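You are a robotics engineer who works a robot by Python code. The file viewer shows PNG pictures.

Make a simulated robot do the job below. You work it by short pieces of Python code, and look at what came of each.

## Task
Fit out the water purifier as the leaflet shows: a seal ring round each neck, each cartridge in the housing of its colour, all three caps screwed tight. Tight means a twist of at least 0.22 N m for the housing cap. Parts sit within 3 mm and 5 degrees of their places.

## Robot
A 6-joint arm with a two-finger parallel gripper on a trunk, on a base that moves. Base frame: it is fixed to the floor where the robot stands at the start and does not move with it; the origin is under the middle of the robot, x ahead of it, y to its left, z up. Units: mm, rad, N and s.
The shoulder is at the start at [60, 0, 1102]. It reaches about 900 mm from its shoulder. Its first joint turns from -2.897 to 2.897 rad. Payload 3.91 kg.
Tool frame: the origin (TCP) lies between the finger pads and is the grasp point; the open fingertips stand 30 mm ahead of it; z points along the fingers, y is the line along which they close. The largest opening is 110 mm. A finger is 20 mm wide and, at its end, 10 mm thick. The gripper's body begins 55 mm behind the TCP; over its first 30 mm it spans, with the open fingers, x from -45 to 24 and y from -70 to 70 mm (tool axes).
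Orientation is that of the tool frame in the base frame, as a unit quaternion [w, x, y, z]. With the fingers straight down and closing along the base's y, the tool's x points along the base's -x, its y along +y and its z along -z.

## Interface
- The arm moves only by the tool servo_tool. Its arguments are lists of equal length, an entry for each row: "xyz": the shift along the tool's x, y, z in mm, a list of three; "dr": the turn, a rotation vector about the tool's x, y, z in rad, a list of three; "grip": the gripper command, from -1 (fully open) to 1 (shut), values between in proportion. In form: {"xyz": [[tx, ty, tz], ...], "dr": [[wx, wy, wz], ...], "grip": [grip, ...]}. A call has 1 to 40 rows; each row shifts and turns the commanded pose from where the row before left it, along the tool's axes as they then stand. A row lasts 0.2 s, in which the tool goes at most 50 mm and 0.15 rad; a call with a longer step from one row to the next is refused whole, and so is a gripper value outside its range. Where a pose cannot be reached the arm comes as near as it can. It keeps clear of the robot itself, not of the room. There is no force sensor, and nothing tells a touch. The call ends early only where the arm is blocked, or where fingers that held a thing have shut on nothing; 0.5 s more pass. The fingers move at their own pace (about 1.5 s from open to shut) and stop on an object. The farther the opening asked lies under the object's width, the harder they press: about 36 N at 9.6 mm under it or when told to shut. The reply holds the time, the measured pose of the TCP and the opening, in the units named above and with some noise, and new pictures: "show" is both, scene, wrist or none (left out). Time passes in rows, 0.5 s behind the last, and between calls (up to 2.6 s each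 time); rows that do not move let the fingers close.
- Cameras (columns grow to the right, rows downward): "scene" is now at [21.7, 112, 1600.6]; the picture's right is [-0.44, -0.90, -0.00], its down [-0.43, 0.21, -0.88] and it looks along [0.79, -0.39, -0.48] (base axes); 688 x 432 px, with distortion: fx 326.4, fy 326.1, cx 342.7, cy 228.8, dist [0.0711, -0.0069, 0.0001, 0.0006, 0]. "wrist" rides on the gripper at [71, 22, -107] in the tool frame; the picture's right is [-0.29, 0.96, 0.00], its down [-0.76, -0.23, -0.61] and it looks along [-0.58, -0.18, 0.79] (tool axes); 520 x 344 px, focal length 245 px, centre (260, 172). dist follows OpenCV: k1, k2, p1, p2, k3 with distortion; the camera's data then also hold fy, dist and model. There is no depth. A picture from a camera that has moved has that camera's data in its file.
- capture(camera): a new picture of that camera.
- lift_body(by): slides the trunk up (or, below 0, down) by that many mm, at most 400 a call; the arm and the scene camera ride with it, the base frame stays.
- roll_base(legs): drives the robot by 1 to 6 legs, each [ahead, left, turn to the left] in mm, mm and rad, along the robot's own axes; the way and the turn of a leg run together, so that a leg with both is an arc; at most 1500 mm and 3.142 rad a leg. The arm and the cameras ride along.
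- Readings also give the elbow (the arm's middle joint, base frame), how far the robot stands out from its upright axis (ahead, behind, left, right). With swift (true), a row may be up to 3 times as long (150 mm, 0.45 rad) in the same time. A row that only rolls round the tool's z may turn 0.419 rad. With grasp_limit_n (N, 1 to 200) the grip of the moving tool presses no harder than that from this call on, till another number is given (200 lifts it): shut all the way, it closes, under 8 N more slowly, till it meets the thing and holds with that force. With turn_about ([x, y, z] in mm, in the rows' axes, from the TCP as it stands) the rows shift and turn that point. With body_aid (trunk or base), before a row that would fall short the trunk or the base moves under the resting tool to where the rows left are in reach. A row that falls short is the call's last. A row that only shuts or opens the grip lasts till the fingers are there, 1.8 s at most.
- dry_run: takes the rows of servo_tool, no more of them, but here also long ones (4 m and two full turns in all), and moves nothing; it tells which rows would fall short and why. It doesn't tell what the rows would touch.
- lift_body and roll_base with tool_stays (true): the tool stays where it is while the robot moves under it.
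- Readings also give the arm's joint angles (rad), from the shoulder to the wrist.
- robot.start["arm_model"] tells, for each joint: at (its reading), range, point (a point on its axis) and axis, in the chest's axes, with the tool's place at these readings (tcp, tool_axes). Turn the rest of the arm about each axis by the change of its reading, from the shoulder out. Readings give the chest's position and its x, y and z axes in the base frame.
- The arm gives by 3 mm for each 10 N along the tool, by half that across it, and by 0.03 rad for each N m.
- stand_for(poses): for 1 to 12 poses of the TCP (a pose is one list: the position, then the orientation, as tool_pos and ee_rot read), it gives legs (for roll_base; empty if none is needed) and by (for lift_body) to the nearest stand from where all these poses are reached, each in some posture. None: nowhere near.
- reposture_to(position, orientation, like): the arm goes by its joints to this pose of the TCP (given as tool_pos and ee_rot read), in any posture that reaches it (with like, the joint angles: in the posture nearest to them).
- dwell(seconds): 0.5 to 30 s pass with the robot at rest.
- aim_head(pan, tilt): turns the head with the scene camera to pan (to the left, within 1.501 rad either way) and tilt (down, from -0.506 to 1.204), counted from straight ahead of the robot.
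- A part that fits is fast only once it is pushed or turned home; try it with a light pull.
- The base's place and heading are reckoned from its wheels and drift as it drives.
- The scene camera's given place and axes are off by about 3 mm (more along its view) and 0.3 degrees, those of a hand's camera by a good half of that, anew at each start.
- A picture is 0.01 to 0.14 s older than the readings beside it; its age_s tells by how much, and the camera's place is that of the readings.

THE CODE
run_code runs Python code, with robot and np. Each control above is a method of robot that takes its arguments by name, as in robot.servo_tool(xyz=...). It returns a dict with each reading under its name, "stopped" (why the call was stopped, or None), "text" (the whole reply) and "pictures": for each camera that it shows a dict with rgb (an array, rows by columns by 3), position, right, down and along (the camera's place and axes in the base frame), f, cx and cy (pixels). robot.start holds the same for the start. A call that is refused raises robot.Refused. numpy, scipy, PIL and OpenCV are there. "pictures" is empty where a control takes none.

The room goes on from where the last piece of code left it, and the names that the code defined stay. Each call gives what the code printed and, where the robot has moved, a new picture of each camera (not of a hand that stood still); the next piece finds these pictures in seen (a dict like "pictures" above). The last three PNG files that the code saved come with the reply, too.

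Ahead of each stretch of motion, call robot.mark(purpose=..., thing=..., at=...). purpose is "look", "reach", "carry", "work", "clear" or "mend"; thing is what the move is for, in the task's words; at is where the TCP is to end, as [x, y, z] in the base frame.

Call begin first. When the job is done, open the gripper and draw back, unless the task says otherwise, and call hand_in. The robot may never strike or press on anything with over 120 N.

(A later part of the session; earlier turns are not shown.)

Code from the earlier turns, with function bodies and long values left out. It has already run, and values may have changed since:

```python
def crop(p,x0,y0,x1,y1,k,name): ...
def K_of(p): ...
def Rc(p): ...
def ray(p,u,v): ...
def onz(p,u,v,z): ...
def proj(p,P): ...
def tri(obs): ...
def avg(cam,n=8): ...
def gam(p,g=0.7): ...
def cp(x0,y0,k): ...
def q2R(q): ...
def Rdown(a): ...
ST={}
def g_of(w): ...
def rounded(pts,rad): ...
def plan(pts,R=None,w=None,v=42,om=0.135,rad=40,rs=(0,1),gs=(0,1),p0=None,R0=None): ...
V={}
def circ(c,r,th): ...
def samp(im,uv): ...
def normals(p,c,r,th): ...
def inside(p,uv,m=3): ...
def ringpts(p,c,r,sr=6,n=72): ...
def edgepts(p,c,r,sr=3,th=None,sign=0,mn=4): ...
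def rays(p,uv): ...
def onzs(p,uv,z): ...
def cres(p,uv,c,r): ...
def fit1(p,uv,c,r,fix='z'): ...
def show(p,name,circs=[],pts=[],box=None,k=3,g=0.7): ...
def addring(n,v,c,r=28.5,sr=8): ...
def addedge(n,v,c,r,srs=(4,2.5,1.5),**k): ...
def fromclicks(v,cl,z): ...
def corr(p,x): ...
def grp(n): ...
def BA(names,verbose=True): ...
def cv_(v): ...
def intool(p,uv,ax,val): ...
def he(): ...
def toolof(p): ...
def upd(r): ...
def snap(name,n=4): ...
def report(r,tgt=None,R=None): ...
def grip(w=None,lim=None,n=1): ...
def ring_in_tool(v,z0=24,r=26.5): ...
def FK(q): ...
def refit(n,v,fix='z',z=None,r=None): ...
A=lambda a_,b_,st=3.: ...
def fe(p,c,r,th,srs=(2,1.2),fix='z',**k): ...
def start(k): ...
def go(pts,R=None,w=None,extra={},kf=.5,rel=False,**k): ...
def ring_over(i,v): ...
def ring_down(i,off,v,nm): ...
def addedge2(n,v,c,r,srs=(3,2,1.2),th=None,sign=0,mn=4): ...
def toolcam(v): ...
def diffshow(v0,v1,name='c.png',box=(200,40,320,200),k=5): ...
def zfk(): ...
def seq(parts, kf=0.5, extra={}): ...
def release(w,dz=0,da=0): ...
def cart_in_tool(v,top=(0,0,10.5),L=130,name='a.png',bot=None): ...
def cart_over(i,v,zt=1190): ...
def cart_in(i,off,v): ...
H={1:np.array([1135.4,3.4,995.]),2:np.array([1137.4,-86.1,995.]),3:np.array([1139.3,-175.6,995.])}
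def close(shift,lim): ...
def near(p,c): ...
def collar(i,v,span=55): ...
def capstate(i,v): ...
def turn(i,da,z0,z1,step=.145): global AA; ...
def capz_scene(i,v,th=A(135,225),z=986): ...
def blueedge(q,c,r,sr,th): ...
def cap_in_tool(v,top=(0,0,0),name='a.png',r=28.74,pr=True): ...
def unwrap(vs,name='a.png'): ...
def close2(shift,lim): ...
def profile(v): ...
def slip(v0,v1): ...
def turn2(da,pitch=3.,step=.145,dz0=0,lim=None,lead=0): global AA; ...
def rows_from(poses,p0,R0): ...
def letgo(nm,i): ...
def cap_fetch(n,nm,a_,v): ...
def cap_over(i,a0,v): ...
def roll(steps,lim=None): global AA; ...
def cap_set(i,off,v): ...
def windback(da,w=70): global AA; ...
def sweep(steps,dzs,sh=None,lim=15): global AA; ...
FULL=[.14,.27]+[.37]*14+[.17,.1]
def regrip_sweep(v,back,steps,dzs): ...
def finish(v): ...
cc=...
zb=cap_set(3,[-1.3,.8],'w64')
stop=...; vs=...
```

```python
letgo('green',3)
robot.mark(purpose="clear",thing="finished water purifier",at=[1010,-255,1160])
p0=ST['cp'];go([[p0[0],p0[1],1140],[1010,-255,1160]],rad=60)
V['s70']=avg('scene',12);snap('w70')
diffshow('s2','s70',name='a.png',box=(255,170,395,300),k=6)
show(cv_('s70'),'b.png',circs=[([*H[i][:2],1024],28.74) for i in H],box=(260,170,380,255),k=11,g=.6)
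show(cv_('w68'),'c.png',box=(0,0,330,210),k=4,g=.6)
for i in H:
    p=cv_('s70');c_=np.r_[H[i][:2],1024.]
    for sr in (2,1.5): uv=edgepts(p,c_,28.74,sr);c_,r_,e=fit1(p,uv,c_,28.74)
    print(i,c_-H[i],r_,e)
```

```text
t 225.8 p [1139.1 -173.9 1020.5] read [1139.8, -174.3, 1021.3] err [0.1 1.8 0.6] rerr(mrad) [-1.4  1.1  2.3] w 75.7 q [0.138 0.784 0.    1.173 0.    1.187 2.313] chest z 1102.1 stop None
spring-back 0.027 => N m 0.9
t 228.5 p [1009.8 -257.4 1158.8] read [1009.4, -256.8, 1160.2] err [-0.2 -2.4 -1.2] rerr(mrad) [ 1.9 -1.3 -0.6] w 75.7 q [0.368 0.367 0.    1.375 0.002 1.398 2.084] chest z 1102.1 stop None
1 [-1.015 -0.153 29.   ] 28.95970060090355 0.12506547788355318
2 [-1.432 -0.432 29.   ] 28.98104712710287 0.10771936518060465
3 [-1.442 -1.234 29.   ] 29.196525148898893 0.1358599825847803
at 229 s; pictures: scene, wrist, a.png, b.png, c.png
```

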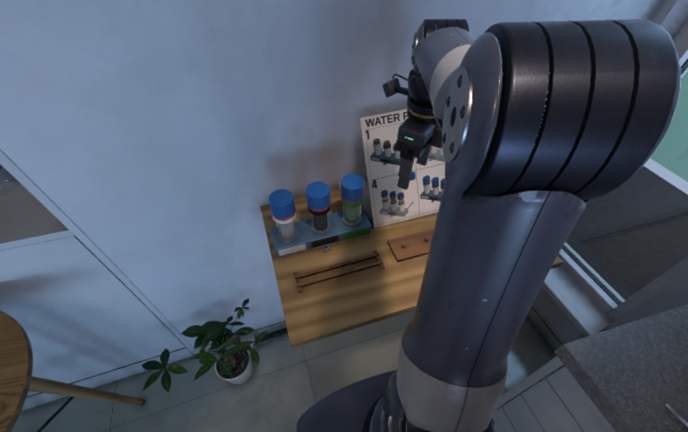

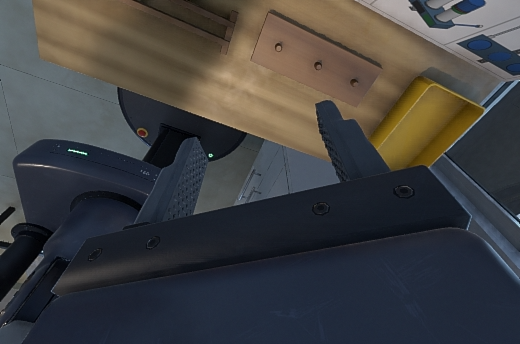

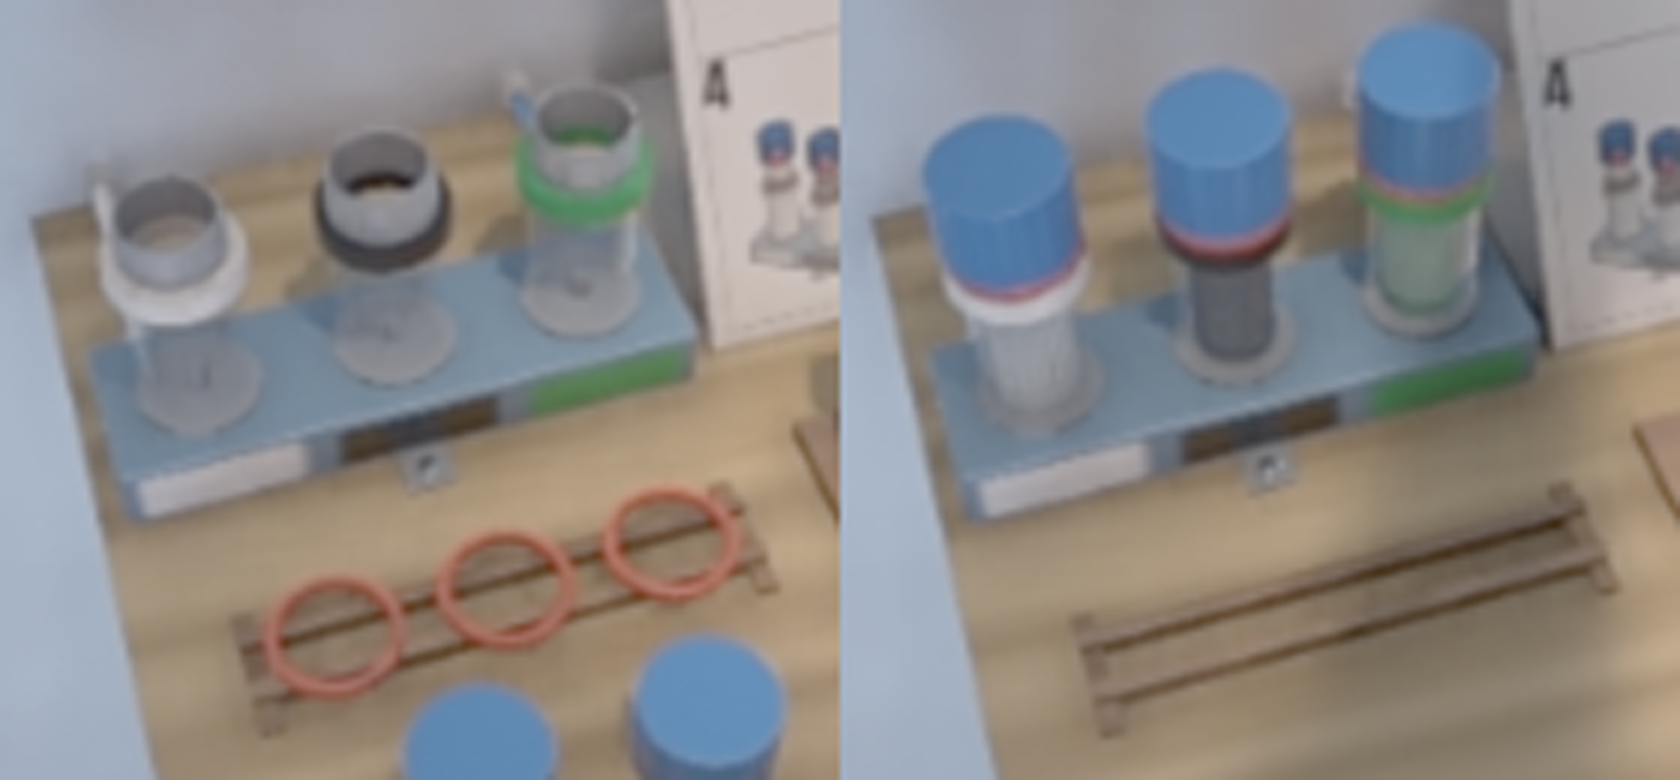

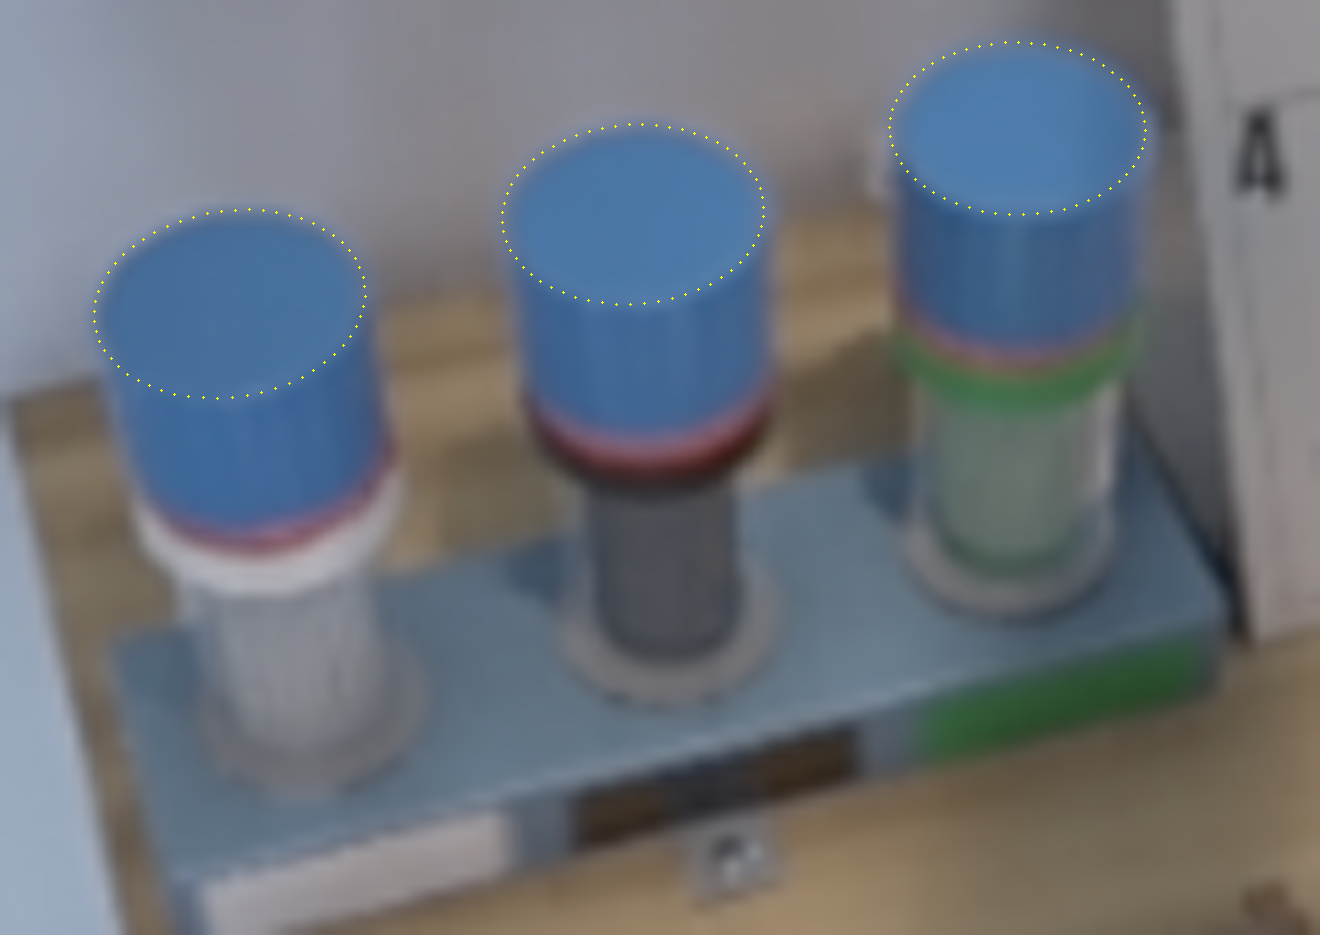

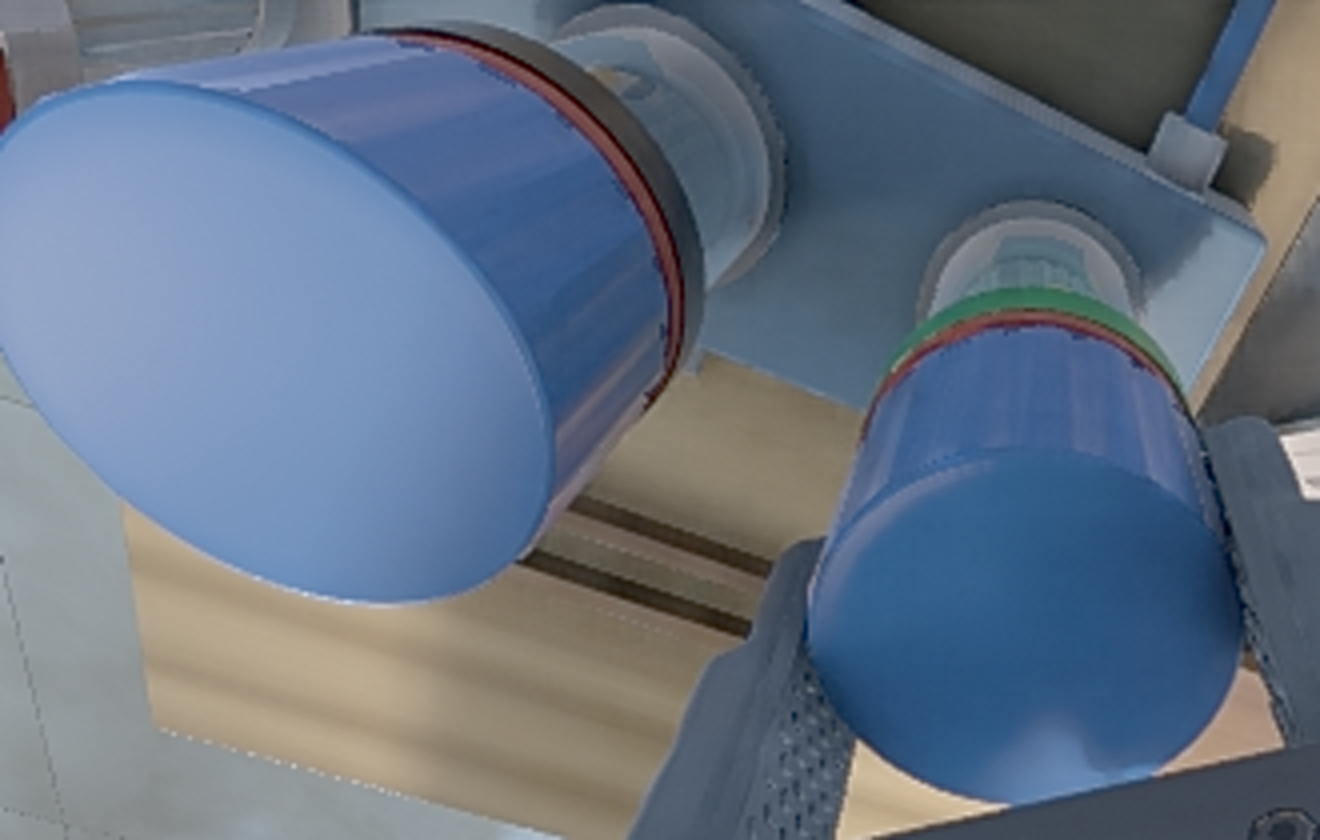

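Request:
hand_in()

```text
Handed in.
```

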